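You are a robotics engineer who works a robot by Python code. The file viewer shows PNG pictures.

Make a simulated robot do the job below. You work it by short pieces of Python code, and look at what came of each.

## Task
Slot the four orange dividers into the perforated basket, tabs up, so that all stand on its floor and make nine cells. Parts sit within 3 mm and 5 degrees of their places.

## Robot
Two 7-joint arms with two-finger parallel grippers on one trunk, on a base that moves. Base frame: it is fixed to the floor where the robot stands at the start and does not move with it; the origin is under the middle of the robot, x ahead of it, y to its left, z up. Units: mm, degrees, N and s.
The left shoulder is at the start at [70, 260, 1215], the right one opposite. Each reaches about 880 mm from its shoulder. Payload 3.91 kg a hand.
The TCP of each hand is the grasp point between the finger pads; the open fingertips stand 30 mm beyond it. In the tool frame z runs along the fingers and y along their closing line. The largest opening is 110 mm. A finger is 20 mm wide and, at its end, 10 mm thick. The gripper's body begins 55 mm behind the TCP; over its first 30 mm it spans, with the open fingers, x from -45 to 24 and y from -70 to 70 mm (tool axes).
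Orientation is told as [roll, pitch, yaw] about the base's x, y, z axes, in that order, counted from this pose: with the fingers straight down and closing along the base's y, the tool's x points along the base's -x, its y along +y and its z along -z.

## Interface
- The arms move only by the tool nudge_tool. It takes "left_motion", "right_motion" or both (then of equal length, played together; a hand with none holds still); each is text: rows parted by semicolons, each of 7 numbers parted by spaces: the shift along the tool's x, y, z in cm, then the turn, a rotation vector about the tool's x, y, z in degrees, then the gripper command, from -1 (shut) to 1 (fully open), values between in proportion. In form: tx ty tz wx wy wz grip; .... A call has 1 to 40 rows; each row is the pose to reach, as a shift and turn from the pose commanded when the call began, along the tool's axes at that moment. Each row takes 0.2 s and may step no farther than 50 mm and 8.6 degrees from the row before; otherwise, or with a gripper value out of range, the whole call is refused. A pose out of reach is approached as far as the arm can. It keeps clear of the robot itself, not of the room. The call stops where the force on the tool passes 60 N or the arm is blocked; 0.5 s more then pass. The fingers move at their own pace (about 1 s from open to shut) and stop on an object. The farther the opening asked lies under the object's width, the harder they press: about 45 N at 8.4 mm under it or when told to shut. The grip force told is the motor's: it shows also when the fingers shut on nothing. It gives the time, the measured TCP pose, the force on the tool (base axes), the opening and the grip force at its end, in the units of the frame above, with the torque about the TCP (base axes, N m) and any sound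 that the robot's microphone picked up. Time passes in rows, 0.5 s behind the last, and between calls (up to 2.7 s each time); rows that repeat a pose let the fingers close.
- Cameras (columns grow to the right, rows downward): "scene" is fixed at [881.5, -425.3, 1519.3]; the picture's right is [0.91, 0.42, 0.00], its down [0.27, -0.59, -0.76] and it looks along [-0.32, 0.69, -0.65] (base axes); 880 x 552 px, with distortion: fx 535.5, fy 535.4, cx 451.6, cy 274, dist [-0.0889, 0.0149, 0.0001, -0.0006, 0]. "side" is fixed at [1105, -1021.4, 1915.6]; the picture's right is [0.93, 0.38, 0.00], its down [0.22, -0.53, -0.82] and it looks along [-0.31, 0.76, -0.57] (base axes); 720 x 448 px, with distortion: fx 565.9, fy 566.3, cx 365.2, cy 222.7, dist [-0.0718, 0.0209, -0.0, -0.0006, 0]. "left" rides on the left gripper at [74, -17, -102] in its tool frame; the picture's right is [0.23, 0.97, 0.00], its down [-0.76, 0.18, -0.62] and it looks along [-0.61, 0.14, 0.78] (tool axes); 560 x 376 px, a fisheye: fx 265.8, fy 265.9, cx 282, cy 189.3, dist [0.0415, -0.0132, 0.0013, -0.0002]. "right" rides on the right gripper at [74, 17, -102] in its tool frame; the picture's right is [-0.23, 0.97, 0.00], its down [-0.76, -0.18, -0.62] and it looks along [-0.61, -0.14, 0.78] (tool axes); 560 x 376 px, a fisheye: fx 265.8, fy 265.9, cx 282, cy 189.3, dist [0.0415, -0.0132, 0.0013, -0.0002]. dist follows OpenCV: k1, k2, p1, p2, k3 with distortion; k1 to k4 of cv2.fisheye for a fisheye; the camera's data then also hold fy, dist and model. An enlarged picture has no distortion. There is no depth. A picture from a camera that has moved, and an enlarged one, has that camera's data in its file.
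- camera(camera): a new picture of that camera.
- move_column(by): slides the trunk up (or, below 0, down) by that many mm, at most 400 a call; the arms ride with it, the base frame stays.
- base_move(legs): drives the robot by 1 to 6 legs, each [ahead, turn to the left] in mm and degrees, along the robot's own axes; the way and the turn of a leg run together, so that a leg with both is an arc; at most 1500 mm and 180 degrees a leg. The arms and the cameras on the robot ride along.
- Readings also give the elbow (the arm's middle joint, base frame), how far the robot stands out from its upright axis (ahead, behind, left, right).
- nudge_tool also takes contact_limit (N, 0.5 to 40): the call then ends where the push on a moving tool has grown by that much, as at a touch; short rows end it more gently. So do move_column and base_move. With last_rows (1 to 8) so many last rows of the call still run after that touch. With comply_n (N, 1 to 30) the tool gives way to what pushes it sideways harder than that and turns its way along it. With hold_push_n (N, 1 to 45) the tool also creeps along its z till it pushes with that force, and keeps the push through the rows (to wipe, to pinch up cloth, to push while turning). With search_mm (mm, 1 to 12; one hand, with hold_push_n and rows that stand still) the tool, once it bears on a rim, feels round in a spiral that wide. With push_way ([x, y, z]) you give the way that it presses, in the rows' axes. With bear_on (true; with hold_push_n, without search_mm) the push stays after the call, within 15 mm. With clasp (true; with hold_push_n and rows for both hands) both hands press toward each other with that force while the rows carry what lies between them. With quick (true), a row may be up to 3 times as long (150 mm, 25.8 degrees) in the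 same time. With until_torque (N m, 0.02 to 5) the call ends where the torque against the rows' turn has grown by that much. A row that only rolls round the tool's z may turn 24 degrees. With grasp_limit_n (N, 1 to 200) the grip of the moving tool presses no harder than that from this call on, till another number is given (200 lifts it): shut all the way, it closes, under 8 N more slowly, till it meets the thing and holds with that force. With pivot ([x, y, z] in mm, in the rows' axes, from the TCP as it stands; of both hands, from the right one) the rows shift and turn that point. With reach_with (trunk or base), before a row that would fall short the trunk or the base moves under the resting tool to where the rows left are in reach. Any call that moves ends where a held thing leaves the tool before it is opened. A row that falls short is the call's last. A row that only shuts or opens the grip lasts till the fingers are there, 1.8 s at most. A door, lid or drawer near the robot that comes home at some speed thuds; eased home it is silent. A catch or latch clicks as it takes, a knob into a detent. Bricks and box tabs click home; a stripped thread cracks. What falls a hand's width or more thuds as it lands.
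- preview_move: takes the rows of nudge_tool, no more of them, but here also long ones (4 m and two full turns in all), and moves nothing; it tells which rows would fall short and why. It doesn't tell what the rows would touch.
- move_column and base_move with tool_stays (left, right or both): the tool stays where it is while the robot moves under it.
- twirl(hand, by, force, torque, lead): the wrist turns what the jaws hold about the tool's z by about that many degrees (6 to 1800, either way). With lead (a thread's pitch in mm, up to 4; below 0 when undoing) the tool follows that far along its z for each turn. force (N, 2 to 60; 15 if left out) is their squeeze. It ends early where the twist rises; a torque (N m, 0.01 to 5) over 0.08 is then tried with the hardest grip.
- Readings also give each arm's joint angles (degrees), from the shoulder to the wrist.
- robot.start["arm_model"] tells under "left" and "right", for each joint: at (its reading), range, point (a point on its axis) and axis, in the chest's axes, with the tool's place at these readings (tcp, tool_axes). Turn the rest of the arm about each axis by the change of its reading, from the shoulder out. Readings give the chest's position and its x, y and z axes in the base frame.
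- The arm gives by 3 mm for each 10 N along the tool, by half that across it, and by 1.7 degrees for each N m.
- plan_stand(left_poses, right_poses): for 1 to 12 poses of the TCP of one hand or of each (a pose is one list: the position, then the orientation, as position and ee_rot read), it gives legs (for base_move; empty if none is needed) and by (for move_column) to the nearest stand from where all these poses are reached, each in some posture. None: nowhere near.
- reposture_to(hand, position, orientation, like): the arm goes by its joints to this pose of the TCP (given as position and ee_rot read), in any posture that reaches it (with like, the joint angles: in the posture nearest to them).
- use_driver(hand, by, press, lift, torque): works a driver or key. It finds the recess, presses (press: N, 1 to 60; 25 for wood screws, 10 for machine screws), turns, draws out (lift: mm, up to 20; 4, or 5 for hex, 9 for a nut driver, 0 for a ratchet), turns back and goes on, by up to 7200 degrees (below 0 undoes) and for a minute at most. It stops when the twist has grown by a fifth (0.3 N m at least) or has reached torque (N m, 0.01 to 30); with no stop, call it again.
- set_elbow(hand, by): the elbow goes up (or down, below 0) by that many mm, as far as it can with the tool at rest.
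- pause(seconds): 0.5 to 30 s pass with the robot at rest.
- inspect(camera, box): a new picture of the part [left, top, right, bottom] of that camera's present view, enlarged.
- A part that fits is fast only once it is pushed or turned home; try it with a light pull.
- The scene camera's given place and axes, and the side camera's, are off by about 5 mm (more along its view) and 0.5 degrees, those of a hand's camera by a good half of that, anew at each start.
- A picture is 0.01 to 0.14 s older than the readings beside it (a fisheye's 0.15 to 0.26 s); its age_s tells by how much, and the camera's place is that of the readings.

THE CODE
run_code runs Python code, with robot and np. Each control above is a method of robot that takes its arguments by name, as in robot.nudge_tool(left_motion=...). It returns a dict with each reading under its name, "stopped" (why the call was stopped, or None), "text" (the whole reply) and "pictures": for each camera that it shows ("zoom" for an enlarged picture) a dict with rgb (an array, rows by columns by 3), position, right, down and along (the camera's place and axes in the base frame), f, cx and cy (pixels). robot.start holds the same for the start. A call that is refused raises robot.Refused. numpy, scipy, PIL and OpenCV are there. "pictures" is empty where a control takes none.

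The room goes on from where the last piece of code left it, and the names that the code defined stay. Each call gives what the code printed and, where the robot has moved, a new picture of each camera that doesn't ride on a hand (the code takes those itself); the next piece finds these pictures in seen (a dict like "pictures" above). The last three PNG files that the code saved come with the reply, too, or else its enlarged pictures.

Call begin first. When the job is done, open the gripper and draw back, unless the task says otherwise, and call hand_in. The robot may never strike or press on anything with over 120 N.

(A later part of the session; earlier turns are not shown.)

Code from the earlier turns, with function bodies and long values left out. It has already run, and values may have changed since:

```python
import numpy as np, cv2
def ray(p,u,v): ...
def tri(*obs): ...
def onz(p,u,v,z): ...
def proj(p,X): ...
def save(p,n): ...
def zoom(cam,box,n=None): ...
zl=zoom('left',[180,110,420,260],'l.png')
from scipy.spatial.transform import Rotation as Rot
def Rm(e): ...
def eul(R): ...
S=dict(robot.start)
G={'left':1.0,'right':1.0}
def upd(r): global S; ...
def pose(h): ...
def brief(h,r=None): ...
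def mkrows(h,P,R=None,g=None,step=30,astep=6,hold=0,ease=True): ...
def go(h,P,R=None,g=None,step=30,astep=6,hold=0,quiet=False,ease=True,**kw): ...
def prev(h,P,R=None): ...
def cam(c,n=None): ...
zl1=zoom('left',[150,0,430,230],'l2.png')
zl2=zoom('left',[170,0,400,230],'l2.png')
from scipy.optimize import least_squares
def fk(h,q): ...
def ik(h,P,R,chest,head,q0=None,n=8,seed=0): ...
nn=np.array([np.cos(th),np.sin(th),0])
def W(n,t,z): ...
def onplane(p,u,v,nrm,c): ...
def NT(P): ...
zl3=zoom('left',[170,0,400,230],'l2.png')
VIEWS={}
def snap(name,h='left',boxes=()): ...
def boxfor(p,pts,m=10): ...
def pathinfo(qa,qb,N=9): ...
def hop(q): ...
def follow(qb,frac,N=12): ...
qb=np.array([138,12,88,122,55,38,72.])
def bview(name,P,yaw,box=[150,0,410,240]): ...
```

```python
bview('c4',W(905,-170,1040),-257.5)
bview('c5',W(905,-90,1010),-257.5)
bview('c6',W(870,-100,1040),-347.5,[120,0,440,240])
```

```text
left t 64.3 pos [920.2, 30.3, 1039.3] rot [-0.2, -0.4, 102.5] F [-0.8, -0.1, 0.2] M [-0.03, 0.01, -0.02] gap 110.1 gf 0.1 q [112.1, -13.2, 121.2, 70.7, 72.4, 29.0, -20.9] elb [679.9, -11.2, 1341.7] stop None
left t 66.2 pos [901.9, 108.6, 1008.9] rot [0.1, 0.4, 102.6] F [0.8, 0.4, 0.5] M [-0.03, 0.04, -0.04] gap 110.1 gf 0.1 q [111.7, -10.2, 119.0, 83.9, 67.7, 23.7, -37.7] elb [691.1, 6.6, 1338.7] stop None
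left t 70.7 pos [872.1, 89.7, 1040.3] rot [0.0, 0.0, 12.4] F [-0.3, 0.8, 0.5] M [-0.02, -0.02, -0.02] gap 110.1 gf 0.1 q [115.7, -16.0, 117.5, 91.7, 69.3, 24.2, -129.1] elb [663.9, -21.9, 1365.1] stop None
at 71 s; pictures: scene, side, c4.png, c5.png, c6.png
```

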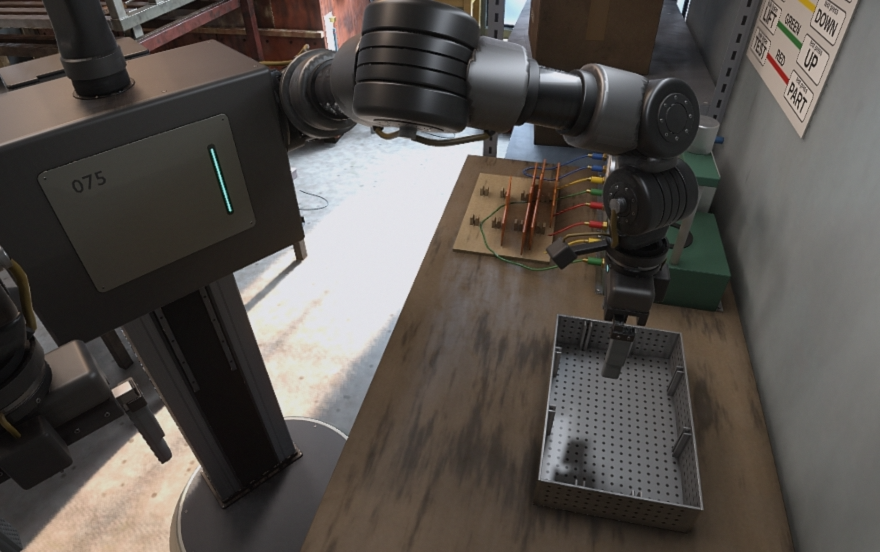

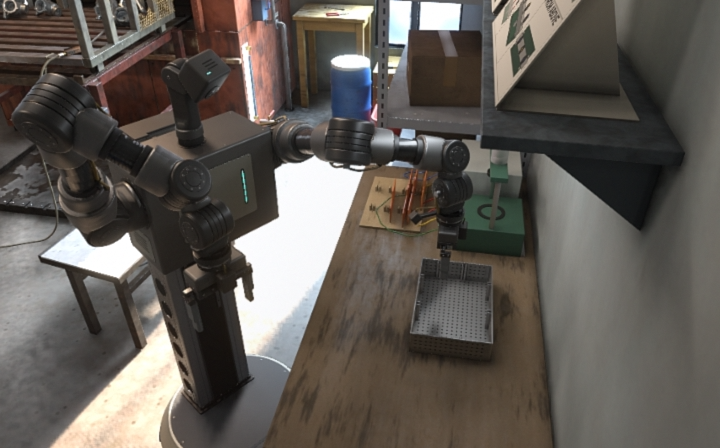

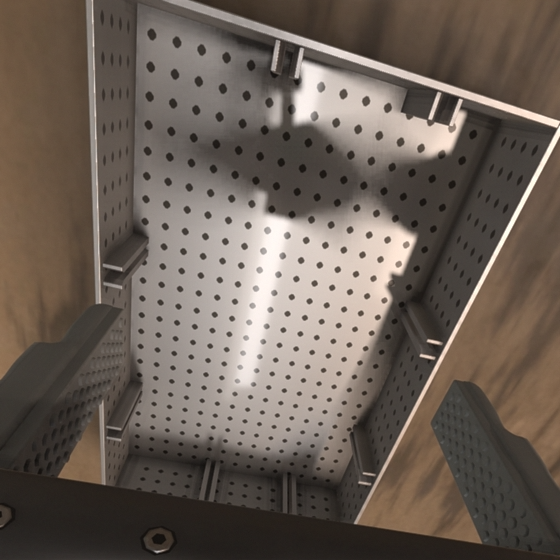

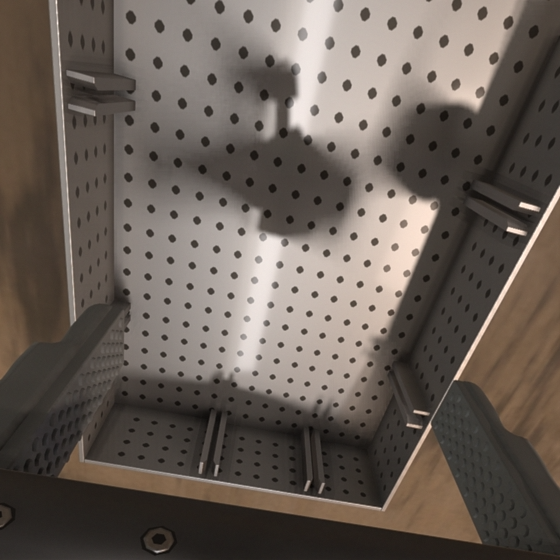

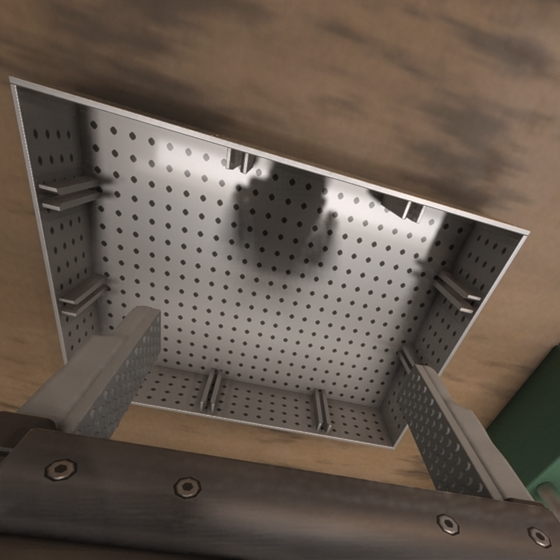

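```python
V=VIEWS
cor={'A':[('c1',129,103),('c5',383,510),('c6',530,233)],'B':[('c1',528,218),('c3',42,67),('c5',81,459),('c6',394,448)],'D':[('c4',559.5,122),('c6',9,76),('c2',91,484)]}
for k,o in cor.items():
    X,e=tri(*[(V[n],u,v) for n,u,v in o]);print(k,X,NT(X),e)
from scipy import ndimage as ndi
def dots(p,smin=8,smax=260,k=21):
    g=cv2.cvtColor(p['rgb'],cv2.COLOR_RGB2GRAY).astype(np.float32)
    g=cv2.GaussianBlur(g,(0,0),0.7)
    bg=cv2.morphologyEx(g,cv2.MORPH_CLOSE,cv2.getStructuringElement(cv2.MORPH_ELLIPSE,(k,k)))
    rel=1-g/np.maximum(bg,1)
    lab,n=ndi.label(rel>0.28);out=[]
    for i,sl in enumerate(ndi.find_objects(lab)):
        m=lab[sl]==i+1;a=m.sum();h,w=m.shape
        if smin<=a<=smax and a>0.55*h*w and max(h,w)<2.2*min(h,w):
            wt=np.minimum(rel[sl],0.5)*m;yy,xx=np.mgrid[sl]
            out.append([(xx*wt).sum()/wt.sum(),(yy*wt).sum()/wt.sum()])
    return np.array(out)
def rays(p,uv):
    uv=np.asarray(uv,float)
    d=((uv[:,0:1]-p['cx'])/p['f'])*p['right']+((uv[:,1:2]-p['cy'])/p.get('fy',p['f']))*p['down']+p['along']
    return d/np.linalg.norm(d,axis=1,keepdims=True)
def onzs(p,uv,z):
    d=rays(p,uv);return p['position']+d*((z-p['position'][2])/d[:,2:3])
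D={n:dots(V[n]) for n in ['c1','c2','c3','c4','c5','c6']}
img=np.full((1400,1000,3),255,np.uint8)
cols=[(255,0,0),(0,160,0),(0,0,255),(200,0,200),(0,180,180),(0,0,0)]
for (n,uv),c in zip(D.items(),cols):
    P=NT(onzs(V[n],uv,842))
    for x,y,_ in P: cv2.circle(img,(int((x-780)*4),int((80-y)*4)),3,c,-1)
    print(n,len(uv))
save(img,'a.png')
```

```text
A [777.5 214.3 909.4] [805.5  40.9 909.4] [1.4, 1.7, 1.2]
B [971.1 256.2 907.6] [1003.5   39.9  907.6] [2.8, 1.2, 1.8, 1.8]
D [840.9 -78.  907.3] [ 804.1 -258.2  907.3] [0.4, 1.5, 1.5]
c1 352
c2 382
c3 374
c4 395
c5 367
c6 366
at 71 s; pictures: a.png
```

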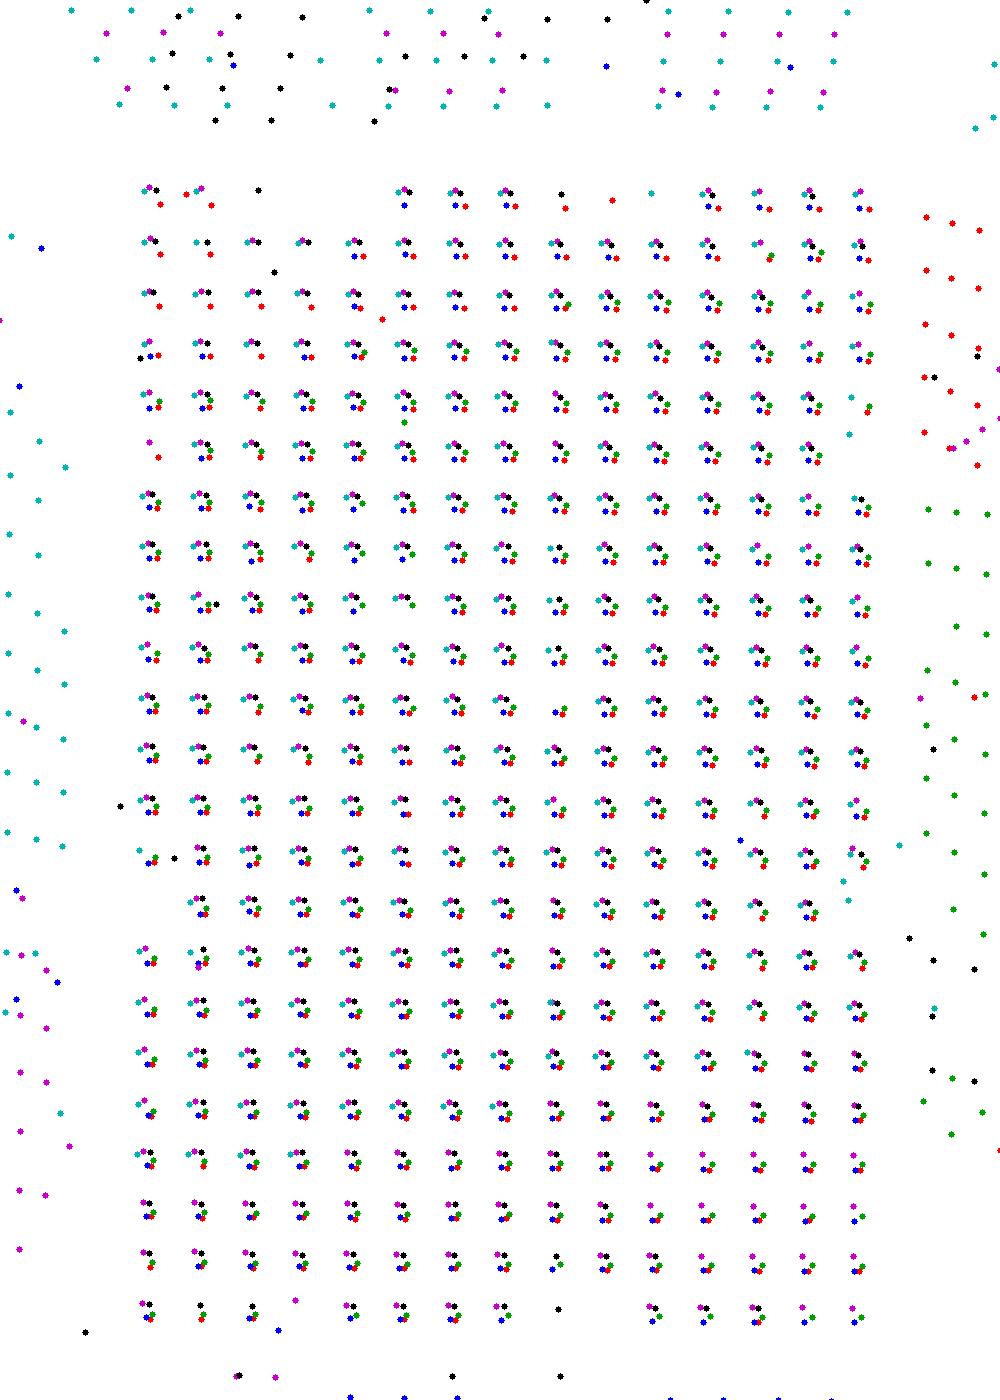

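```python
def camR(p): 
    M=np.stack([p['right'],p['down'],p['along']],1);U,_,Vt=np.linalg.svd(M);return U@Vt
def corr(p,x):
    q=dict(p);R=camR(p);q['position']=np.array(p['position'])+R@x[:3]
    R=R@Rot.from_rotvec(x[3:6],degrees=True).as_matrix();q['right'],q['down'],q['along']=R.T
    return q
def Bw(b,L):
    c,s=np.cos(np.radians(b[3])),np.sin(np.radians(b[3]));L=np.atleast_2d(L)
    return L@np.array([[c,s,0],[-s,c,0],[0,0,1]])+b[:3]
def Bl(b,P):
    c,s=np.cos(np.radians(b[3])),np.sin(np.radians(b[3]))
    return (np.array(P)-b[:3])@np.array([[c,s,0],[-s,c,0],[0,0,1]]).T
def match(p,uv,b,pitch,tol=3.5):
    L=Bl(b,onzs(p,uv,b[2]))[:,:2]/pitch;ij=np.round(L)
    ok=(np.linalg.norm(L-ij,axis=1)*pitch<tol)&(abs(ij[:,0])<=7)&(abs(ij[:,1])<=11)
    return uv[ok],np.c_[ij[ok],np.zeros(ok.sum())]
b0=np.r_[W(906.2,-109.3,842),12.3]
names=list(D)
M={n:match(V[n],D[n],b0,12.7) for n in names}
def res(x):
    return np.concatenate([(proj(corr(V[n],x[5:11]),Bw(x[:4],M[n][1]*x[4]))-M[n][0]).ravel() for n in names])
s=least_squares(res,np.r_[b0,12.7,np.zeros(6)],loss='soft_l1',f_scale=0.5);x=s.x
print(x.round(3),np.sqrt(np.mean(s.fun**2)))
HE=x[5:11].copy();BK=x[:4].copy();PITCH=x[4]
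def fitpose(p,uv,L,b,pitch):
    s=least_squares(lambda y:(proj(corr(p,y),Bw(b,L*pitch))-uv).ravel(),np.zeros(6),loss='soft_l1',f_scale=0.3)
    return s.x,np.median(abs(s.fun))
for n in names:
    pc=corr(V[n],HE);M[n]=match(pc,D[n],BK,PITCH,1.5)
    y,e=fitpose(pc,*M[n],BK,PITCH);R=camR(pc)
    print(n,len(M[n][0]),(R@y[:3]).round(2),(R@y[3:]).round(2),round(e,2))
```

```text
[ 9.08407e+02  9.01240e+01  8.38125e+02  1.27280e+01  1.24830e+01
 -2.51200e+00 -5.30900e+00  6.34800e+00 -4.50000e-02  3.91000e-01
 -4.75000e-01] 0.5538472991977526
c1 318 [-1.45  0.02 -0.45] [-0.02 -0.16  0.11] 0.1
c2 295 [-1.13 -0.01 -0.2 ] [ 0.   -0.27  0.06] 0.14
c3 301 [ 0.02  0.76 -0.02] [-0.1   0.11 -0.09] 0.12
c4 322 [ 0.62  0.28 -0.17] [-0.08  0.18 -0.01] 0.13
c5 264 [ 1.22 -0.17 -0.14] [-0.02  0.2  -0.  ] 0.16
c6 293 [-0.34 -0.79  0.06] [ 0.2  -0.14 -0.02] 0.1
at 71 s; pictures: none, as the robot has not moved
```

```python
def tview(name,P,R,box):
    r=go('left',P,R,hold=4)
    z=zoom('left',box,name+'.png');z['tcp']=pose('left');VIEWS[name]=z;D[name]=dots(z)
r=go('left',W(890,-110,1040),Rm([0,0,-257.5]))
Rt=Rm([0,0,-257.5])@Rot.from_euler('x',22,degrees=True).as_matrix()
print(Rt[:,2],NT(Rt[:,2]*100))
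Rt2=Rm([0,0,-257.5])@Rot.from_euler('x',-22,degrees=True).as_matrix()
if Rt[:,2]@nn<0: Rt,Rt2=Rt2,Rt
tview('c7',W(860,-150,1020),Rt,[150,0,410,240])
Rt3=Rm([0,0,-257.5])@Rot.from_euler('y',25,degrees=True).as_matrix();print(NT(Rt3[:,2]*100))
tview('c8',W(905,-70,1020),Rt3,[150,0,410,240])
```

```text
left t 74.6 pos [892.0, 85.6, 1039.8] rot [-0.1, -0.3, 102.5] F [-0.5, 0.0, 0.4] M [0.02, 0.01, 0.02] gap 110.1 gf 0.0 q [121.5, -10.1, 132.2, 88.2, 54.6, 32.2, -41.4] elb [667.1, 11.3, 1392.4] stop None
[ 0.36572692  0.08107971 -0.92718385] [ 37.5   0.  -92.7]
left t 76.6 pos [876.9, 51.6, 1025.1] rot [-16.4, 0.2, 102.5] F [-0.9, 0.2, 0.1] M [0.0, -0.03, -0.01] gap 110.1 gf 0.1 q [127.4, -19.0, 144.2, 105.1, 31.5, 12.7, -47.9] elb [618.9, -30.0, 1415.5] stop None
[  0.  -42.3 -90.6]
left t 79.0 pos [898.2, 126.5, 1020.7] rot [-0.2, 24.9, 102.6] F [-0.6, -0.2, 0.0] M [0.01, 0.03, 0.01] gap 110.1 gf 0.0 q [119.4, 5.3, 129.6, 91.5, 69.3, 14.8, -53.7] elb [711.3, 104.0, 1381.8] stop None
at 79 s; pictures: scene, side, c7.png, c8.png
```

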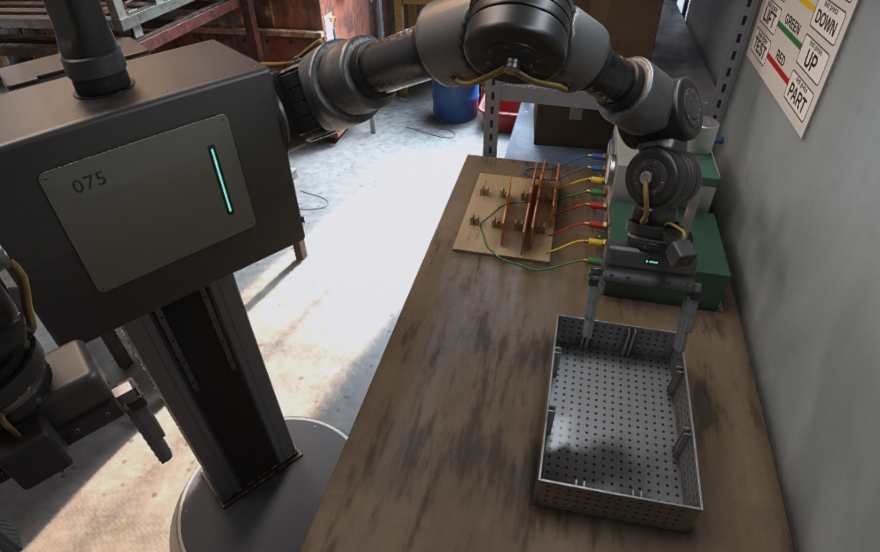

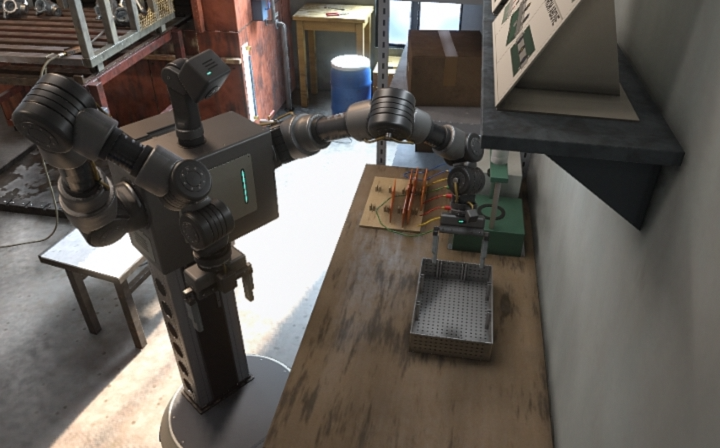

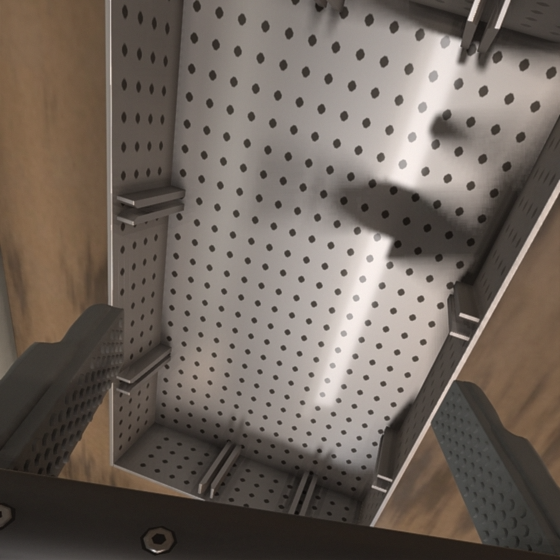

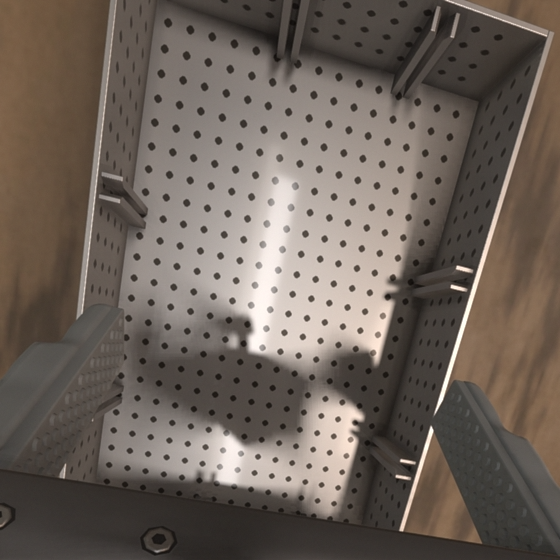

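```python
names=['c1','c2','c3','c4','c5','c6','c7','c8']
for n in ['c7','c8']:
    M[n]=match(V[n],D[n],b0,12.7,4.0);print(n,len(M[n][0]))
def solve(names,x0):
    def res(x):
        out=[]
        for k,n in enumerate(names):
            y=x[11+6*k:17+6*k]
            out.append((proj(corr(corr(V[n],x[5:11]),y),Bw(x[:4],M[n][1]*x[4]))-M[n][0]).ravel()/0.25)
            out.append(y/np.array([.3,.3,.3,.06,.06,.06]))
        out.append(x[5:11]/np.array([3,3,3,.4,.4,.4]))
        return np.concatenate(out)
    return least_squares(res,x0,x_scale='jac',max_nfev=30)
x=np.r_[b0,12.7,np.zeros(6+6*len(names))]
for it in range(3):
    s=solve(names,x);x=s.x
    for k,n in enumerate(names):
        M[n]=match(corr(corr(V[n],x[5:11]),x[11+6*k:17+6*k]),D[n],x[:4],x[4],[1.2,0.6,0.5][it])
    print(x[:11].round(3),np.sqrt(np.mean(s.fun**2)))
print(x[11:].reshape(-1,6).round(2));print(np.sqrt(np.diag(np.linalg.inv(s.jac.T@s.jac)))[:11].round(3))
HE=x[5:11].copy();BK=x[:4].copy();PITCH=x[4]
VC={n:corr(corr(V[n],HE),x[11+6*k:17+6*k]) for k,n in enumerate(names)}
```

```text
c7 323
c8 335
[ 9.08634e+02  8.99020e+01  8.45544e+02  1.21000e+01  1.25170e+01
 -2.01500e+00 -7.14000e-01 -3.79000e-01 -1.36000e-01  8.30000e-02
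  7.80000e-02] 0.9257785632670062
[ 9.08617e+02  8.99090e+01  8.45605e+02  1.21440e+01  1.25160e+01
 -2.12400e+00 -7.01000e-01 -3.93000e-01 -1.38000e-01  1.15000e-01
  4.40000e-02] 0.8467860530834874
[ 9.08589e+02  8.99020e+01  8.45688e+02  1.21210e+01  1.25160e+01
 -2.06900e+00 -6.87000e-01 -4.61000e-01 -1.44000e-01  1.00000e-01
  6.20000e-02] 0.7541953859536086
[[ 0.22 -0.29  0.11  0.02  0.09 -0.06]
 [-0.37  0.03  0.14 -0.02  0.11  0.02]
 [ 0.15  0.06 -0.14 -0.03 -0.1   0.04]
 [ 0.24  0.    0.13  0.07  0.06  0.06]
 [-0.72 -0.45 -0.28  0.04  0.02  0.03]
 [-0.    0.2  -0.18 -0.09 -0.02  0.02]
 [-0.16  0.2   0.27  0.05 -0.12 -0.06]
 [ 0.62  0.24 -0.05 -0.04 -0.03 -0.04]]
[0.129 0.125 0.699 0.094 0.038 0.199 0.444 0.932 0.023 0.058 0.079]
at 79 s; pictures: none, as the robot has not moved
```

```python
for k,o in cor.items():
    X,e=tri(*[(VC[n],u,v) for n,u,v in o]);print(k,Bl(BK,X).round(1),e)
def rect(p,O,ex,ey,w,h,sc):
    # picture of the plane O+a*ex+b*ey ; a to the right (-w/2..w/2), b upward
    a=(np.arange(int(w*sc))+.5)/sc-w/2;b=h/2-(np.arange(int(h*sc))+.5)/sc
    A,B=np.meshgrid(a,b);P=np.array(O)+A[...,None]*ex+B[...,None]*ey
    uv=proj(p,P.reshape(-1,3)).reshape(*A.shape,2).astype(np.float32)
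    return cv2.remap(p['rgb'],uv[...,0],uv[...,1],cv2.INTER_CUBIC)
def ticks(im,w,h,sc,a0,b0_,st=5,lab=10):
    im=im.copy();H,Wd=im.shape[:2]
    for a in np.arange(np.ceil((a0-w/2)/st)*st,a0+w/2,st):
        u=int(round((a-a0+w/2)*sc-.5));cv2.line(im,(u,0),(u,6),(0,255,0),1);cv2.line(im,(u,H-6),(u,H),(0,255,0),1)
        if a%lab==0: cv2.putText(im,'%d'%a,(u-10,17),0,.35,(0,255,0),1)
    for b in np.arange(np.ceil((b0_-h/2)/st)*st,b0_+h/2,st):
        v=int(round((b0_+h/2-b)*sc-.5));cv2.line(im,(0,v),(6,v),(0,255,0),1);cv2.line(im,(Wd-6,v),(Wd,v),(0,255,0),1)
        if b%lab==0: cv2.putText(im,'%d'%b,(8,v+4),0,.35,(0,255,0),1)
    return im
def bax(b): 
    c,s=np.cos(np.radians(b[3])),np.sin(np.radians(b[3]));return np.array([c,s,0]),np.array([-s,c,0])
ex,ey=bax(BK);ez=np.array([0,0,1.])
ims=[ticks(rect(VC[n],Bw(BK,[0,0,60])[0],ex,ey,230,330,2.5),230,330,2.5,0,0,10,20) for n in ('c1','c4','c6')]
save(np.hstack(ims),'a.png')
```

```text
A [-101.7  149.3   63. ] [0.2, 0.6, 0.6]
B [ 96.9 149.6  61.9] [1.1, 0.4, 0.7, 0.6]
D [-101.5 -150.4   61.7] [1.3, 0.8, 0.8]
at 79 s; pictures: a.png
```

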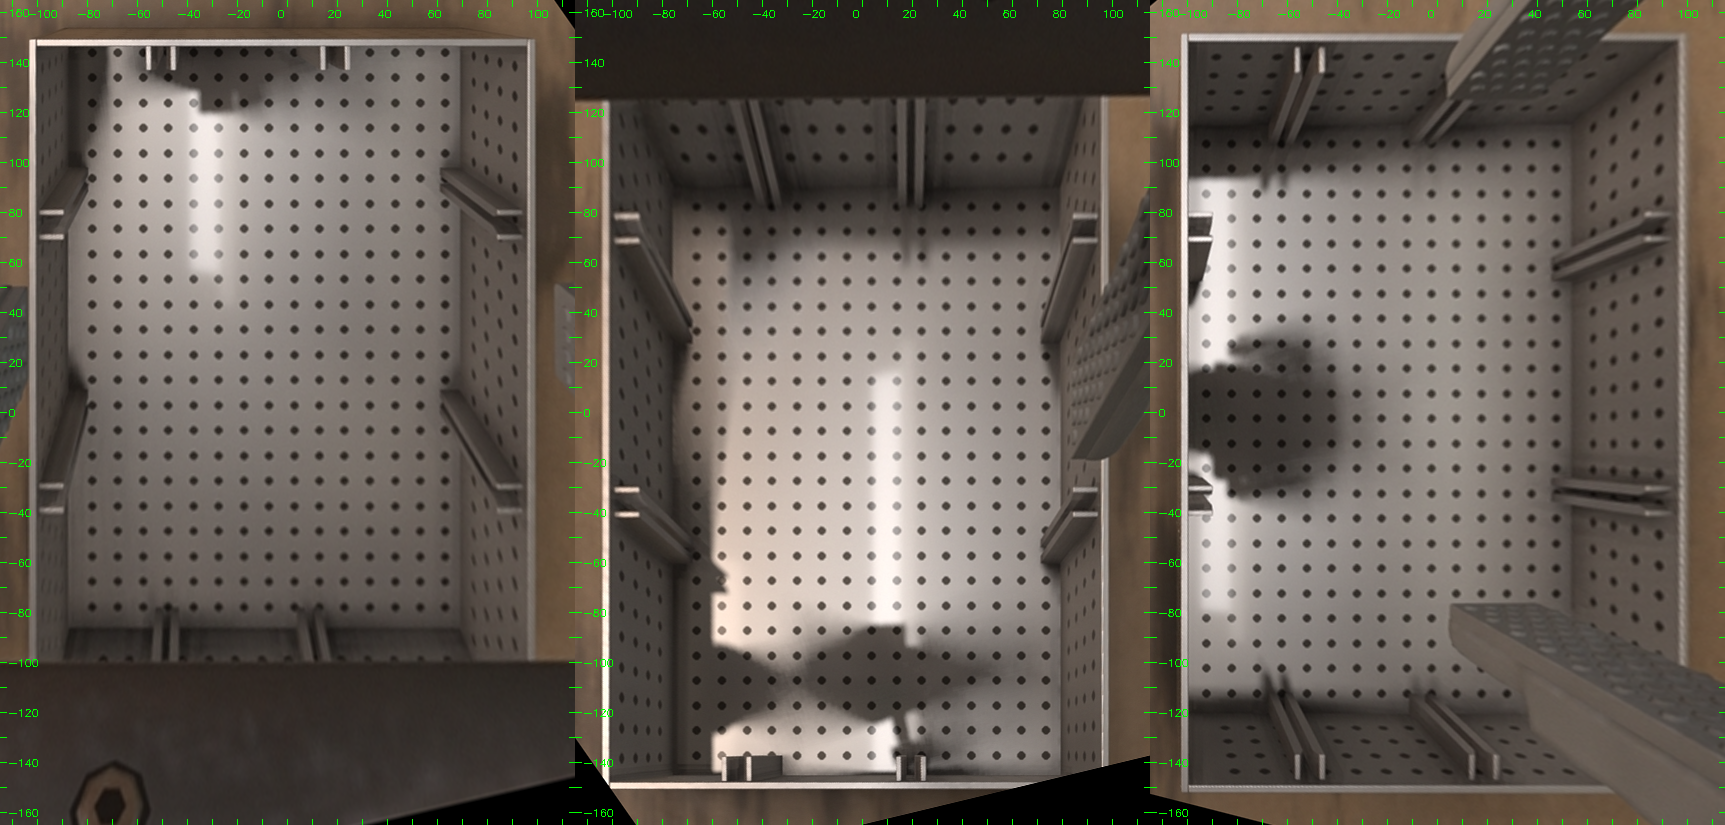

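```python
gs=[(-51,142),(19,142),(-51,-142),(19,-142),(-95,75),(90,75),(-95,-35),(90,-35)]
rows=[]
for n in names:
    rows.append(np.hstack([ticks(rect(VC[n],Bw(BK,[a,b,58])[0],ex,ey,26,26,7),26,26,7,a,b,1,5) for a,b in gs]))
save(np.vstack(rows),'a.png')
```

```text
at 79 s; pictures: a.png
```

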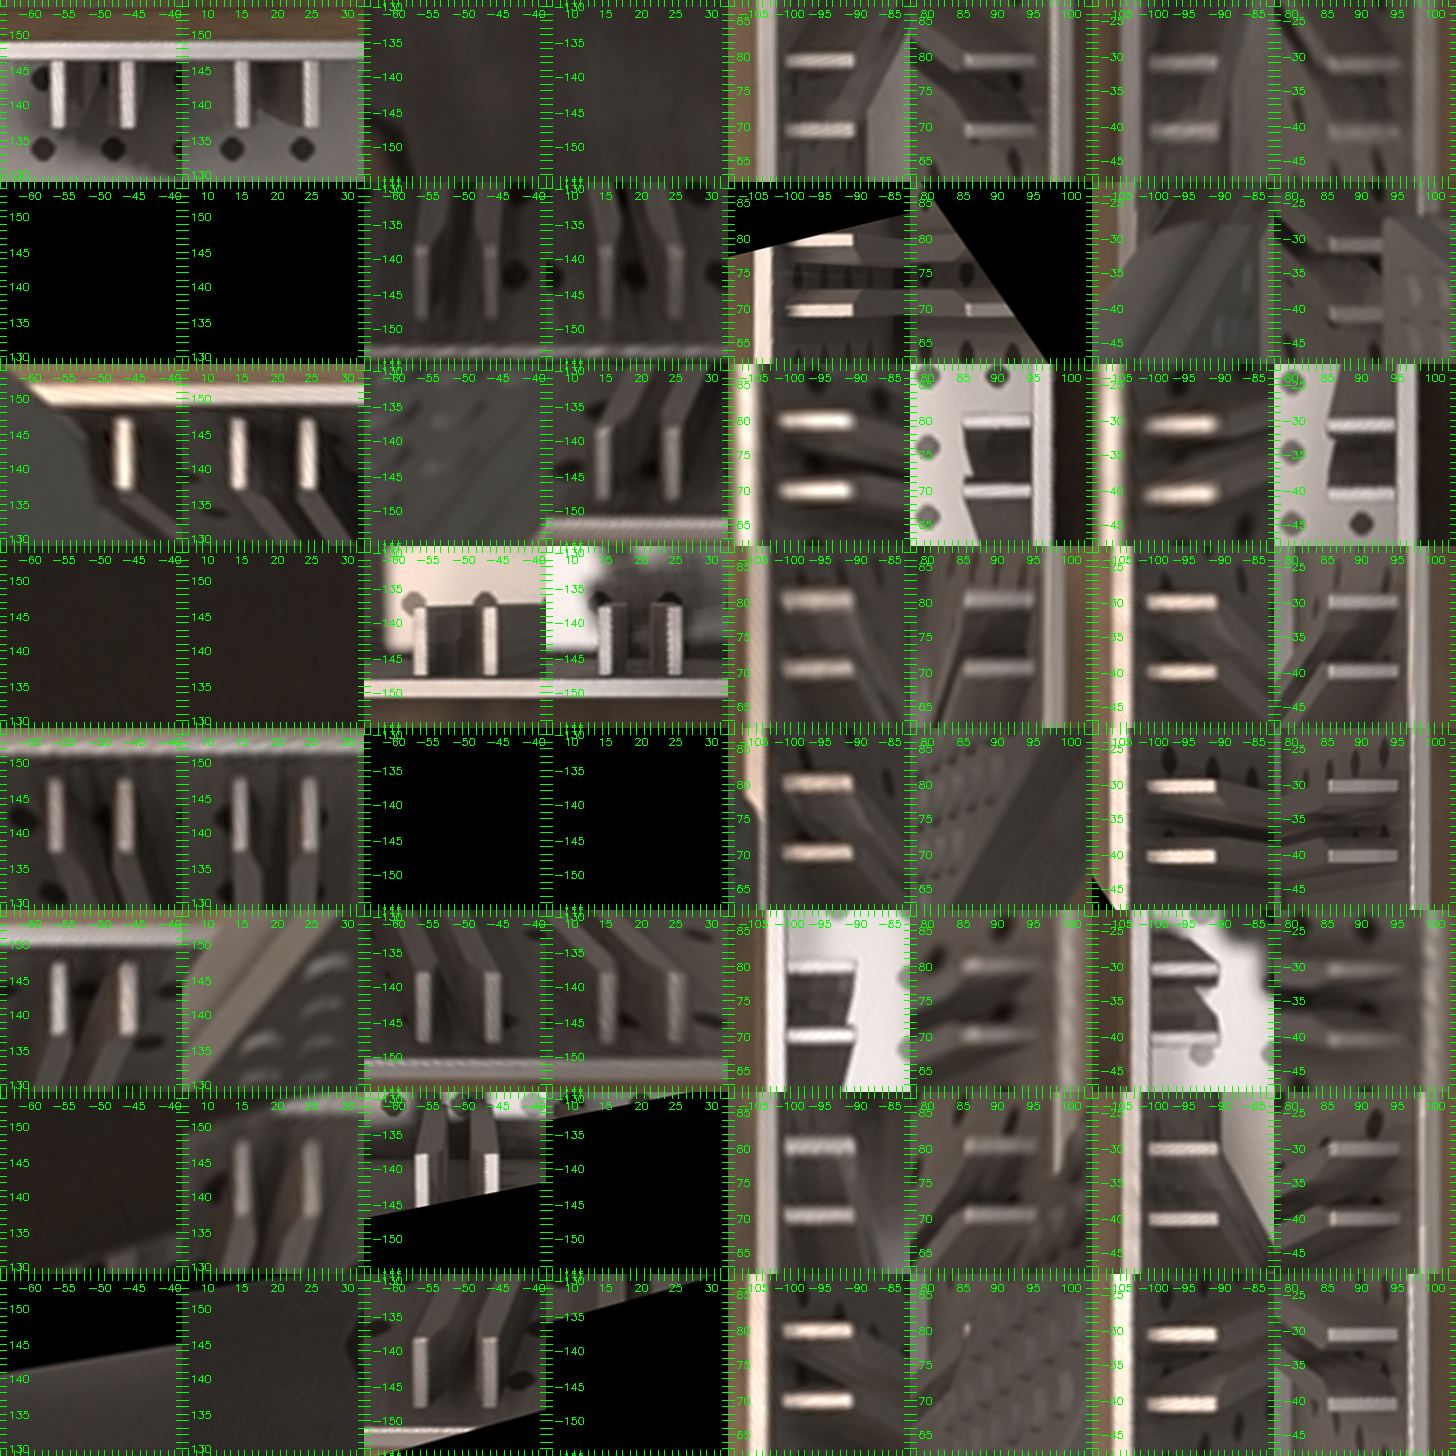

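```python
GX=(-50.8,19.3);GY=(75.0,-35.2);BC=(-2.5,-0.2)
def rview(name,P,yaw,pts=None,R=None,sv=True):
    r=go('left',P,Rm([0,0,yaw]) if R is None else R,hold=4)
    return rshot(name,pts,sv)
RP=[W(n_,t_,z_) for n_ in (675,790) for t_ in (265,585) for z_ in (847,930)]
def rshot(name,pts=None,sv=True,m=6):
    p=corr(cam('left'),HE);b=boxfor(p,RP if pts is None else pts,m)
    z=zoom('left',b,name+'.png' if sv else None);z['tcp']=pose('left');V[name]=z;VC[name]=corr(z,HE)
    return VC[name]
r=go('left',W(790,100,1070),Rm([0,0,-240]))
rview('r1',W(730,350,1050),-257.5)
rview('r2',W(795,420,1040),-167.5)
rview('r3',W(730,480,1050),-77.5)
```

```text
left t 81.4 pos [749.9, 269.9, 1068.8] rot [0.1, 0.1, 119.8] F [-0.1, 0.5, 0.8] M [-0.02, -0.01, 0.05] gap 110.1 gf 0.1 q [124.8, -4.7, 105.6, 122.5, 60.6, 22.7, -66.5] elb [668.1, 57.9, 1423.8] stop None
left t 84.5 pos [637.5, 501.2, 1052.3] rot [0.4, -0.3, 102.7] F [-0.6, 0.1, -0.5] M [0.03, -0.01, 0.01] gap 110.1 gf 0.0 q [128.7, 29.0, 87.2, 116.1, 58.5, 22.2, -117.0] elb [685.7, 277.6, 1413.9] stop None
left t 88.8 pos [686.7, 580.2, 1040.2] rot [0.1, 0.1, -167.8] F [0.6, 0.1, -1.1] M [-0.01, -0.01, 0.0] gap 110.1 gf 0.0 q [140.1, 40.1, 96.5, 94.7, 43.9, 32.4, -21.7] elb [644.4, 357.4, 1420.9] stop None
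left t 93.3 pos [607.1, 626.9, 1049.9] rot [0.2, -0.2, -77.4] F [0.7, -0.6, -0.6] M [0.03, 0.02, -0.01] gap 110.1 gf 0.1 q [154.4, 44.4, 86.4, 96.2, 35.5, 35.1, 54.5] elb [586.7, 402.3, 1438.6] stop None
at 93 s; pictures: scene, side, r1.png, r2.png, r3.png
```

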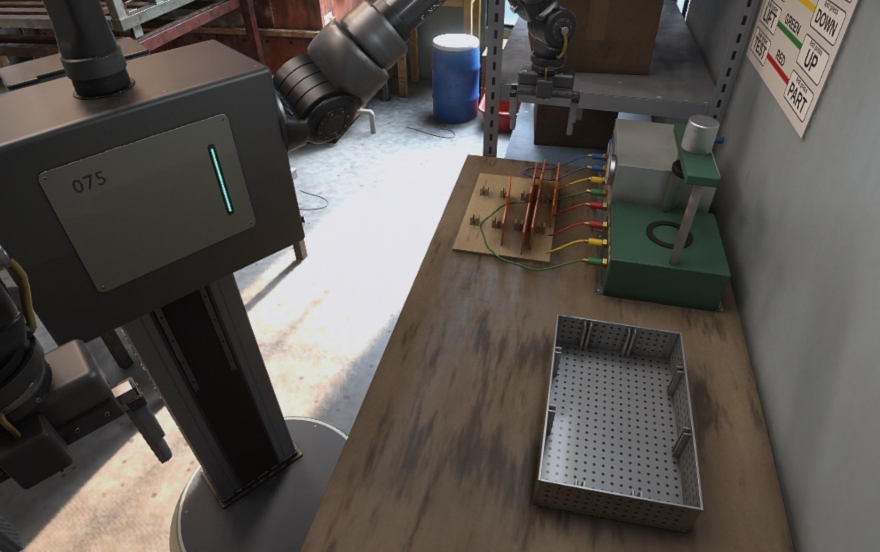

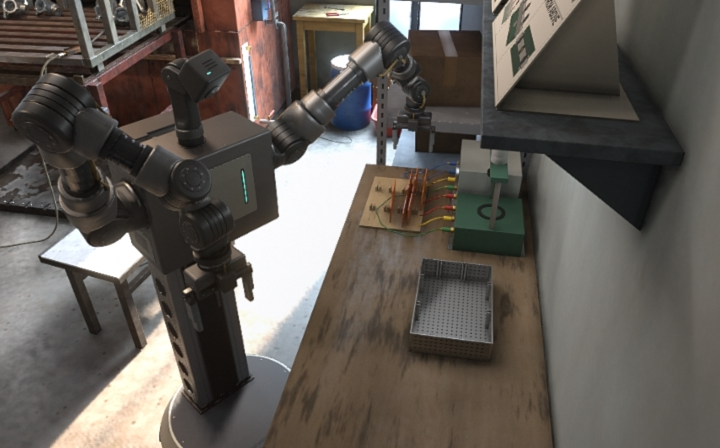

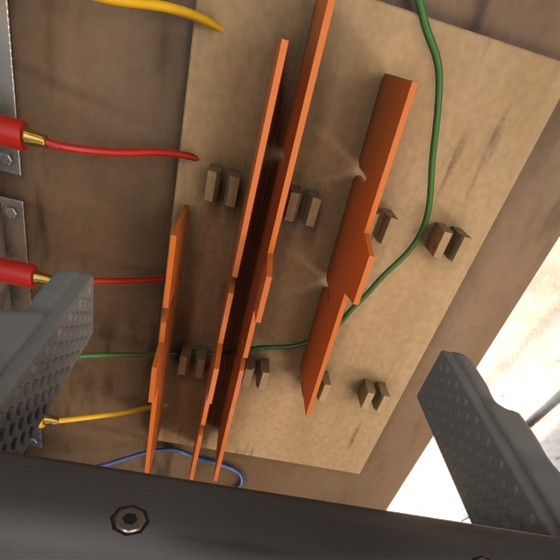

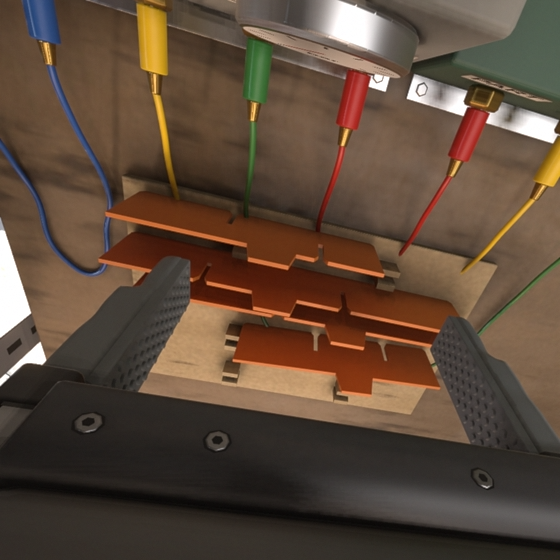

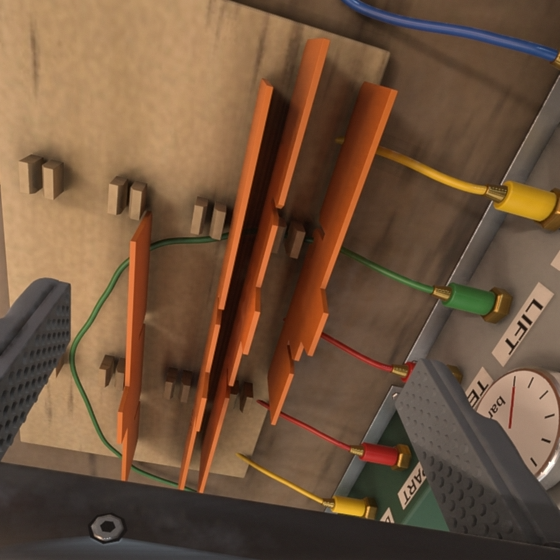

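```python
for n,p in [('zl',zl),('zl1',zl1),('zl2',zl2),('zl3',zl3)]: VC[n]=corr(p,HE)
E={}
for k,o in {'d1n':[('r1',414,81),('r2',441,388),('r3',125,480),('zl1',79,294),('zl3',260,351)],'d1f':[('r1',309,414),('r2',233,360),('zl1',356,341)],
 'd2f':[('r1',216,479),('r3',267,80)],'d2n':[('zl3',322,396),('zl2',243,507),('zl',70,363)],
 'd3f':[('r2',98,260),('r3',325,40)],'d3n':[('r1',284,40),('zl3',355,372),('zl2',267,492)],
 'd4f':[('r1',148,472),('r2',105,213),('r3',393,90)],'d4n':[('r2',384,276),('r3',274,423),('zl3',480,227)]}.items():
    X,e=tri(*[(VC[n],u,v) for n,u,v in o]);E[k]=X;print(k,X,NT(X),e)
DV={}
for d in ('d1','d2','d3','d4'):
    a,b=E[d+'n'],E[d+'f'];c=(a+b)/2;u=b-a;L=np.linalg.norm(u[:2]);u[2]=0;u/=np.linalg.norm(u)
    DV[d]=(c,u);print(d,c,NT(c),L,np.degrees(np.arctan2(u[1],u[0])))
rows=[]
for d,vs in [('d1',('r2','zl1','zl')),('d2',('zl1','zl','r2')),('d3',('r2','zl1','zl')),('d4',('r2','zl1','r3'))]:
    c,u=DV[d];rows.append(np.hstack([ticks(rect(VC[v],c-[0,0,15],u,ez,310,100,2),310,100,2,0,-15,10,20) for v in vs]))
save(np.vstack(rows),'a.png')
```

```text
d1n [607.1 417.5 905.6] [683.1 276.2 905.6] [2.1, 4.2, 5.0, 1.6, 2.2]
d1f [556.2 600.3 908.8] [672.9 465.7 908.8] [1.1, 1.2, 1.9]
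d2f [588.6 689.1 906.9] [723.8 545.4 906.9] [0.5, 0.5]
d2n [656.3 405.5 904.1] [728.5 253.8 904.1] [1.4, 0.7, 2.0]
d3f [603.9 711.1 909.6] [743.5 563.5 909.6] [0.0, 0.0]
d3n [664.3 429.7 909.9] [741.6 275.7 909.9] [1.2, 1.2, 0.5]
d4f [638.4 709.7 904.6] [776.9 554.7 904.6] [2.2, 1.9, 1.8]
d4n [680.1 525.1 910.6] [777.6 365.5 910.6] [1.4, 1.0, 0.5]
d1 [581.65 508.9  907.2 ] [678.  370.9 907.2] 189.75418308959615 105.55966931962534
d2 [622.45 547.3  905.5 ] [726.2 399.6 905.5] 291.56860256207284 103.42617919506577
d3 [634.1  570.4  909.75] [742.5 419.6 909.8] 287.8091728906499 102.11422273616375
d4 [659.25 617.4  907.6 ] [777.3 460.1 907.6] 189.2512879744812 102.72911882278885
at 93 s; pictures: a.png
```

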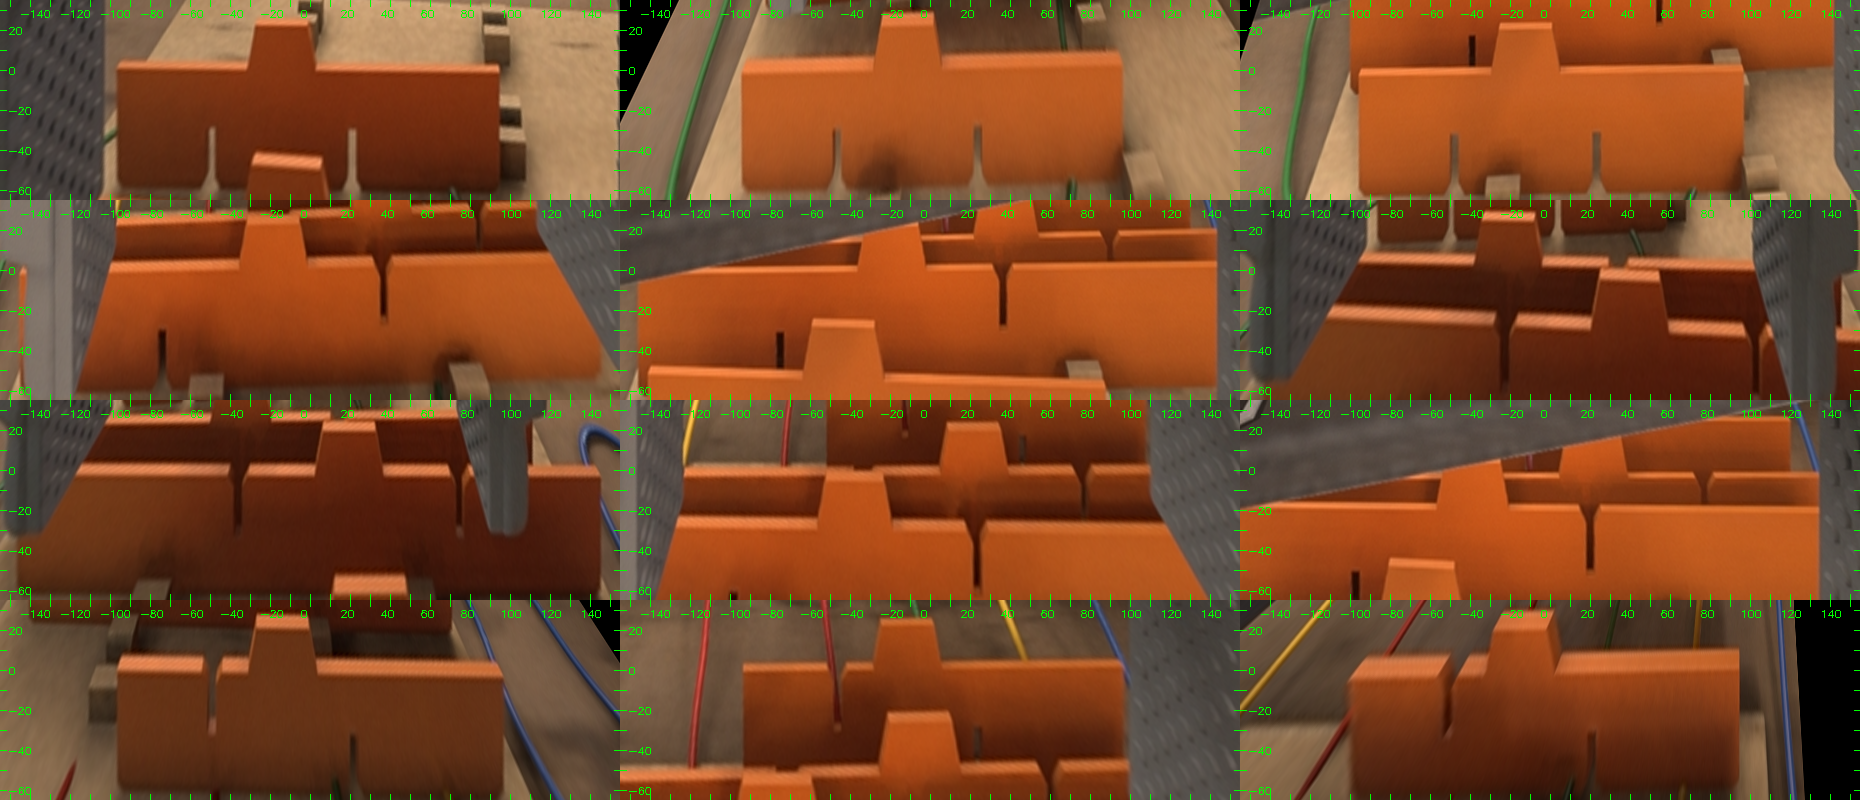

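```python
def gap2g(mm): return mm/55.-1
def settle(h,P,R,tolp=0.35,tolr=0.12,n=5,quiet=False):
    for i in range(n):
        p,Rc_=pose(h);ep=np.array(P)-p;er=Rot.from_matrix(R@Rc_.T).as_rotvec(degrees=True)
        if np.linalg.norm(ep)<tolp and np.linalg.norm(er)<tolr: break
        go(h,P,R,hold=2,quiet=True,ease=False)
    p,Rc_=pose(h);ep=np.array(P)-p;er=Rot.from_matrix(R@Rc_.T).as_rotvec(degrees=True)
    if not quiet: print('settle',i,'err',ep.round(2),er.round(2))
go('left',W(735,440,1050),Rm([0,0,-170]),g=gap2g(50),quiet=True)
c,u=DV['d3'];tab=c+20*u
P=np.r_[tab[:2],1000];R=Rm([0,0,102.1])
go('left',np.r_[tab[:2],1040],R,quiet=True);go('left',P,R,hold=2)
settle('left',P,R)
save(cam('left'),'l.png')
g1=rshot('g1',[c+u*s_+ez*z_+nn*n_ for s_ in (-60,145) for z_ in (0,22) for n_ in (-40,40)])
```

```text
left t 102.3 pos [630.5, 590.9, 999.7] rot [-0.1, -0.6, 102.1] F [0.7, 0.1, -0.3] M [0.01, -0.03, 0.01] gap 49.5 gf 0.1 q [120.6, 44.9, 87.7, 98.3, 66.4, 17.7, -112.8] elb [681.9, 364.3, 1342.3] stop None
settle 4 err [ 0.1  -1.15 -1.4 ] [-0.22  0.06 -0.4 ]
at 106 s; pictures: scene, side, l.png, g1.png
```

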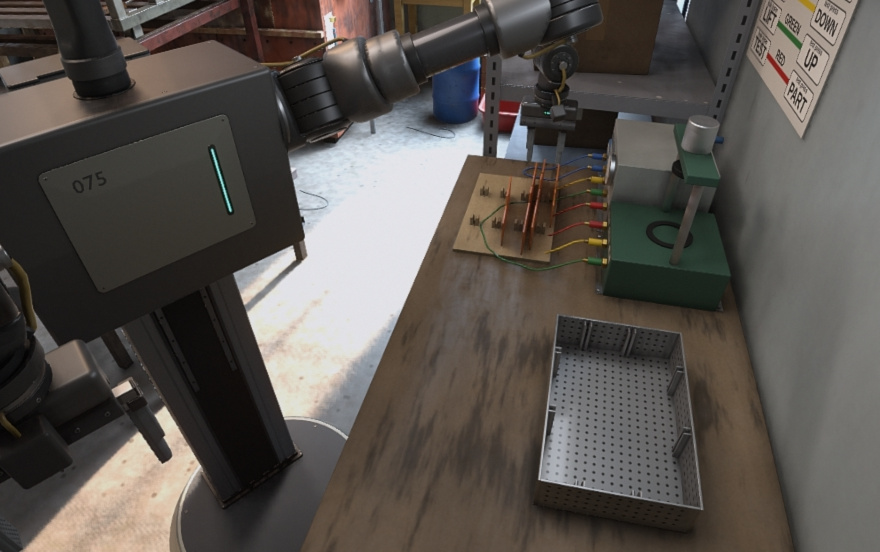

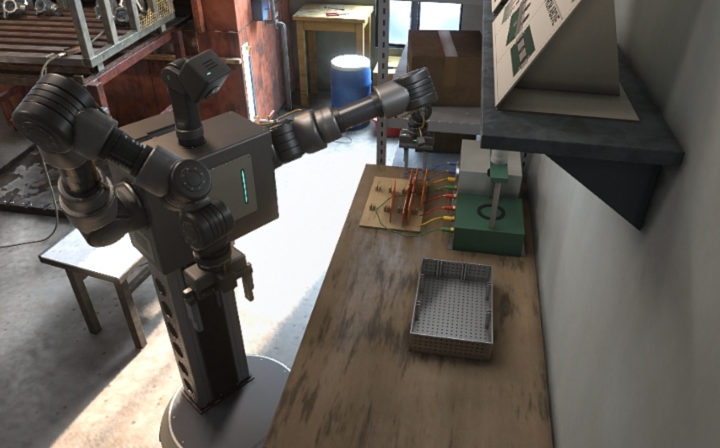

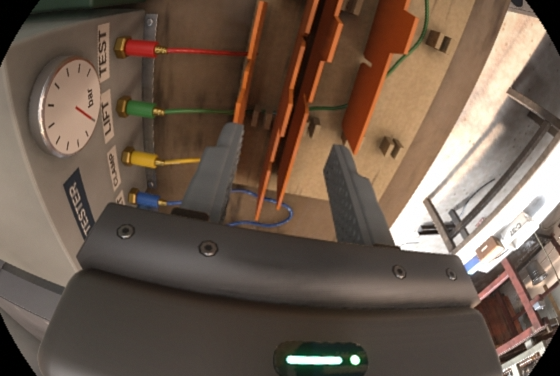

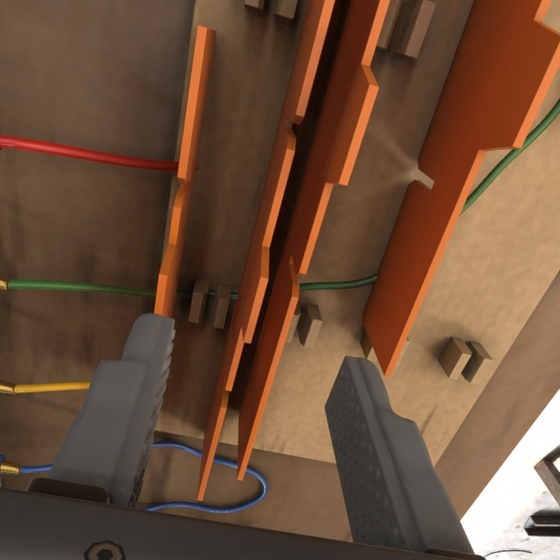

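```python
def rel(h,dP=(0,0,0),dW=(0,0,0),g=None,hold=2,n=1,**kw):
    p,Rc_=pose(h);d=Rc_.T@np.array(dP,float);w=Rc_.T@np.array(dW,float)
    if g is not None: G[h]=g
    rows=';'.join(' '.join('%.4f'%x for x in [*(d*s/10),*(w*s),G[h]]) for s in list(np.arange(1,n+1)/n)+[1]*hold)
    return upd(robot.nudge_tool(**{h+'_motion':rows},**kw))
def err(h,P,R):
    p,Rc_=pose(h);return np.array(P)-p,Rot.from_matrix(R@Rc_.T).as_rotvec(degrees=True)
print(err('left',P,R))
for k in range(2):
    rel('left');print('still',*[e.round(2) for e in err('left',P,R)],S['left_joint angles'],S['chest position'])
for k in range(6):
    ep,er=err('left',P,R);rel('left',ep*.5,er*.5,n=2);print(*[e.round(2) for e in err('left',P,R)],S['left_joint angles'])
```

```text
(array([ 0.1027745 , -1.14537655, -1.4       ]), array([-0.21671252,  0.0550985 , -0.39982496]))
still [1.2  0.65 0.  ] [-0.22  0.06 -0.4 ] [120.8, 44.9, 87.5, 98.4, 66.7, 17.9, -112.5] [214.0, -32.4, 1214.3]
still [1.2  0.65 0.  ] [-0.22  0.06 -0.4 ] [120.8, 44.9, 87.5, 98.4, 66.7, 17.9, -112.5] [214.0, -32.4, 1214.3]
[-0.2  -0.75 -1.6 ] [-0.22  0.06 -0.4 ] [120.9, 45.0, 87.6, 98.2, 66.7, 18.0, -112.3]
[-0.1  -0.65 -1.2 ] [ 0.22 -0.06 -0.1 ] [120.9, 45.2, 87.6, 97.7, 66.9, 18.5, -112.3]
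[-0.8   0.35 -0.1 ] [ 0.22 -0.06 -0.1 ] [120.8, 45.2, 87.9, 97.7, 66.8, 18.5, -112.2]
[-0.7   0.35 -0.1 ] [ 0.22 -0.06 -0.1 ] [120.8, 45.2, 87.8, 97.7, 66.8, 18.5, -112.2]
[ 0.2  -1.35  1.5 ] [ 0.22 -0.06 -0.1 ] [120.8, 45.3, 87.8, 97.7, 66.8, 18.4, -112.4]
[0.9  0.05 0.4 ] [-0.1  -0.02  0.3 ] [120.9, 44.9, 87.8, 98.6, 66.4, 17.9, -113.2]
at 113 s; pictures: scene, side
```

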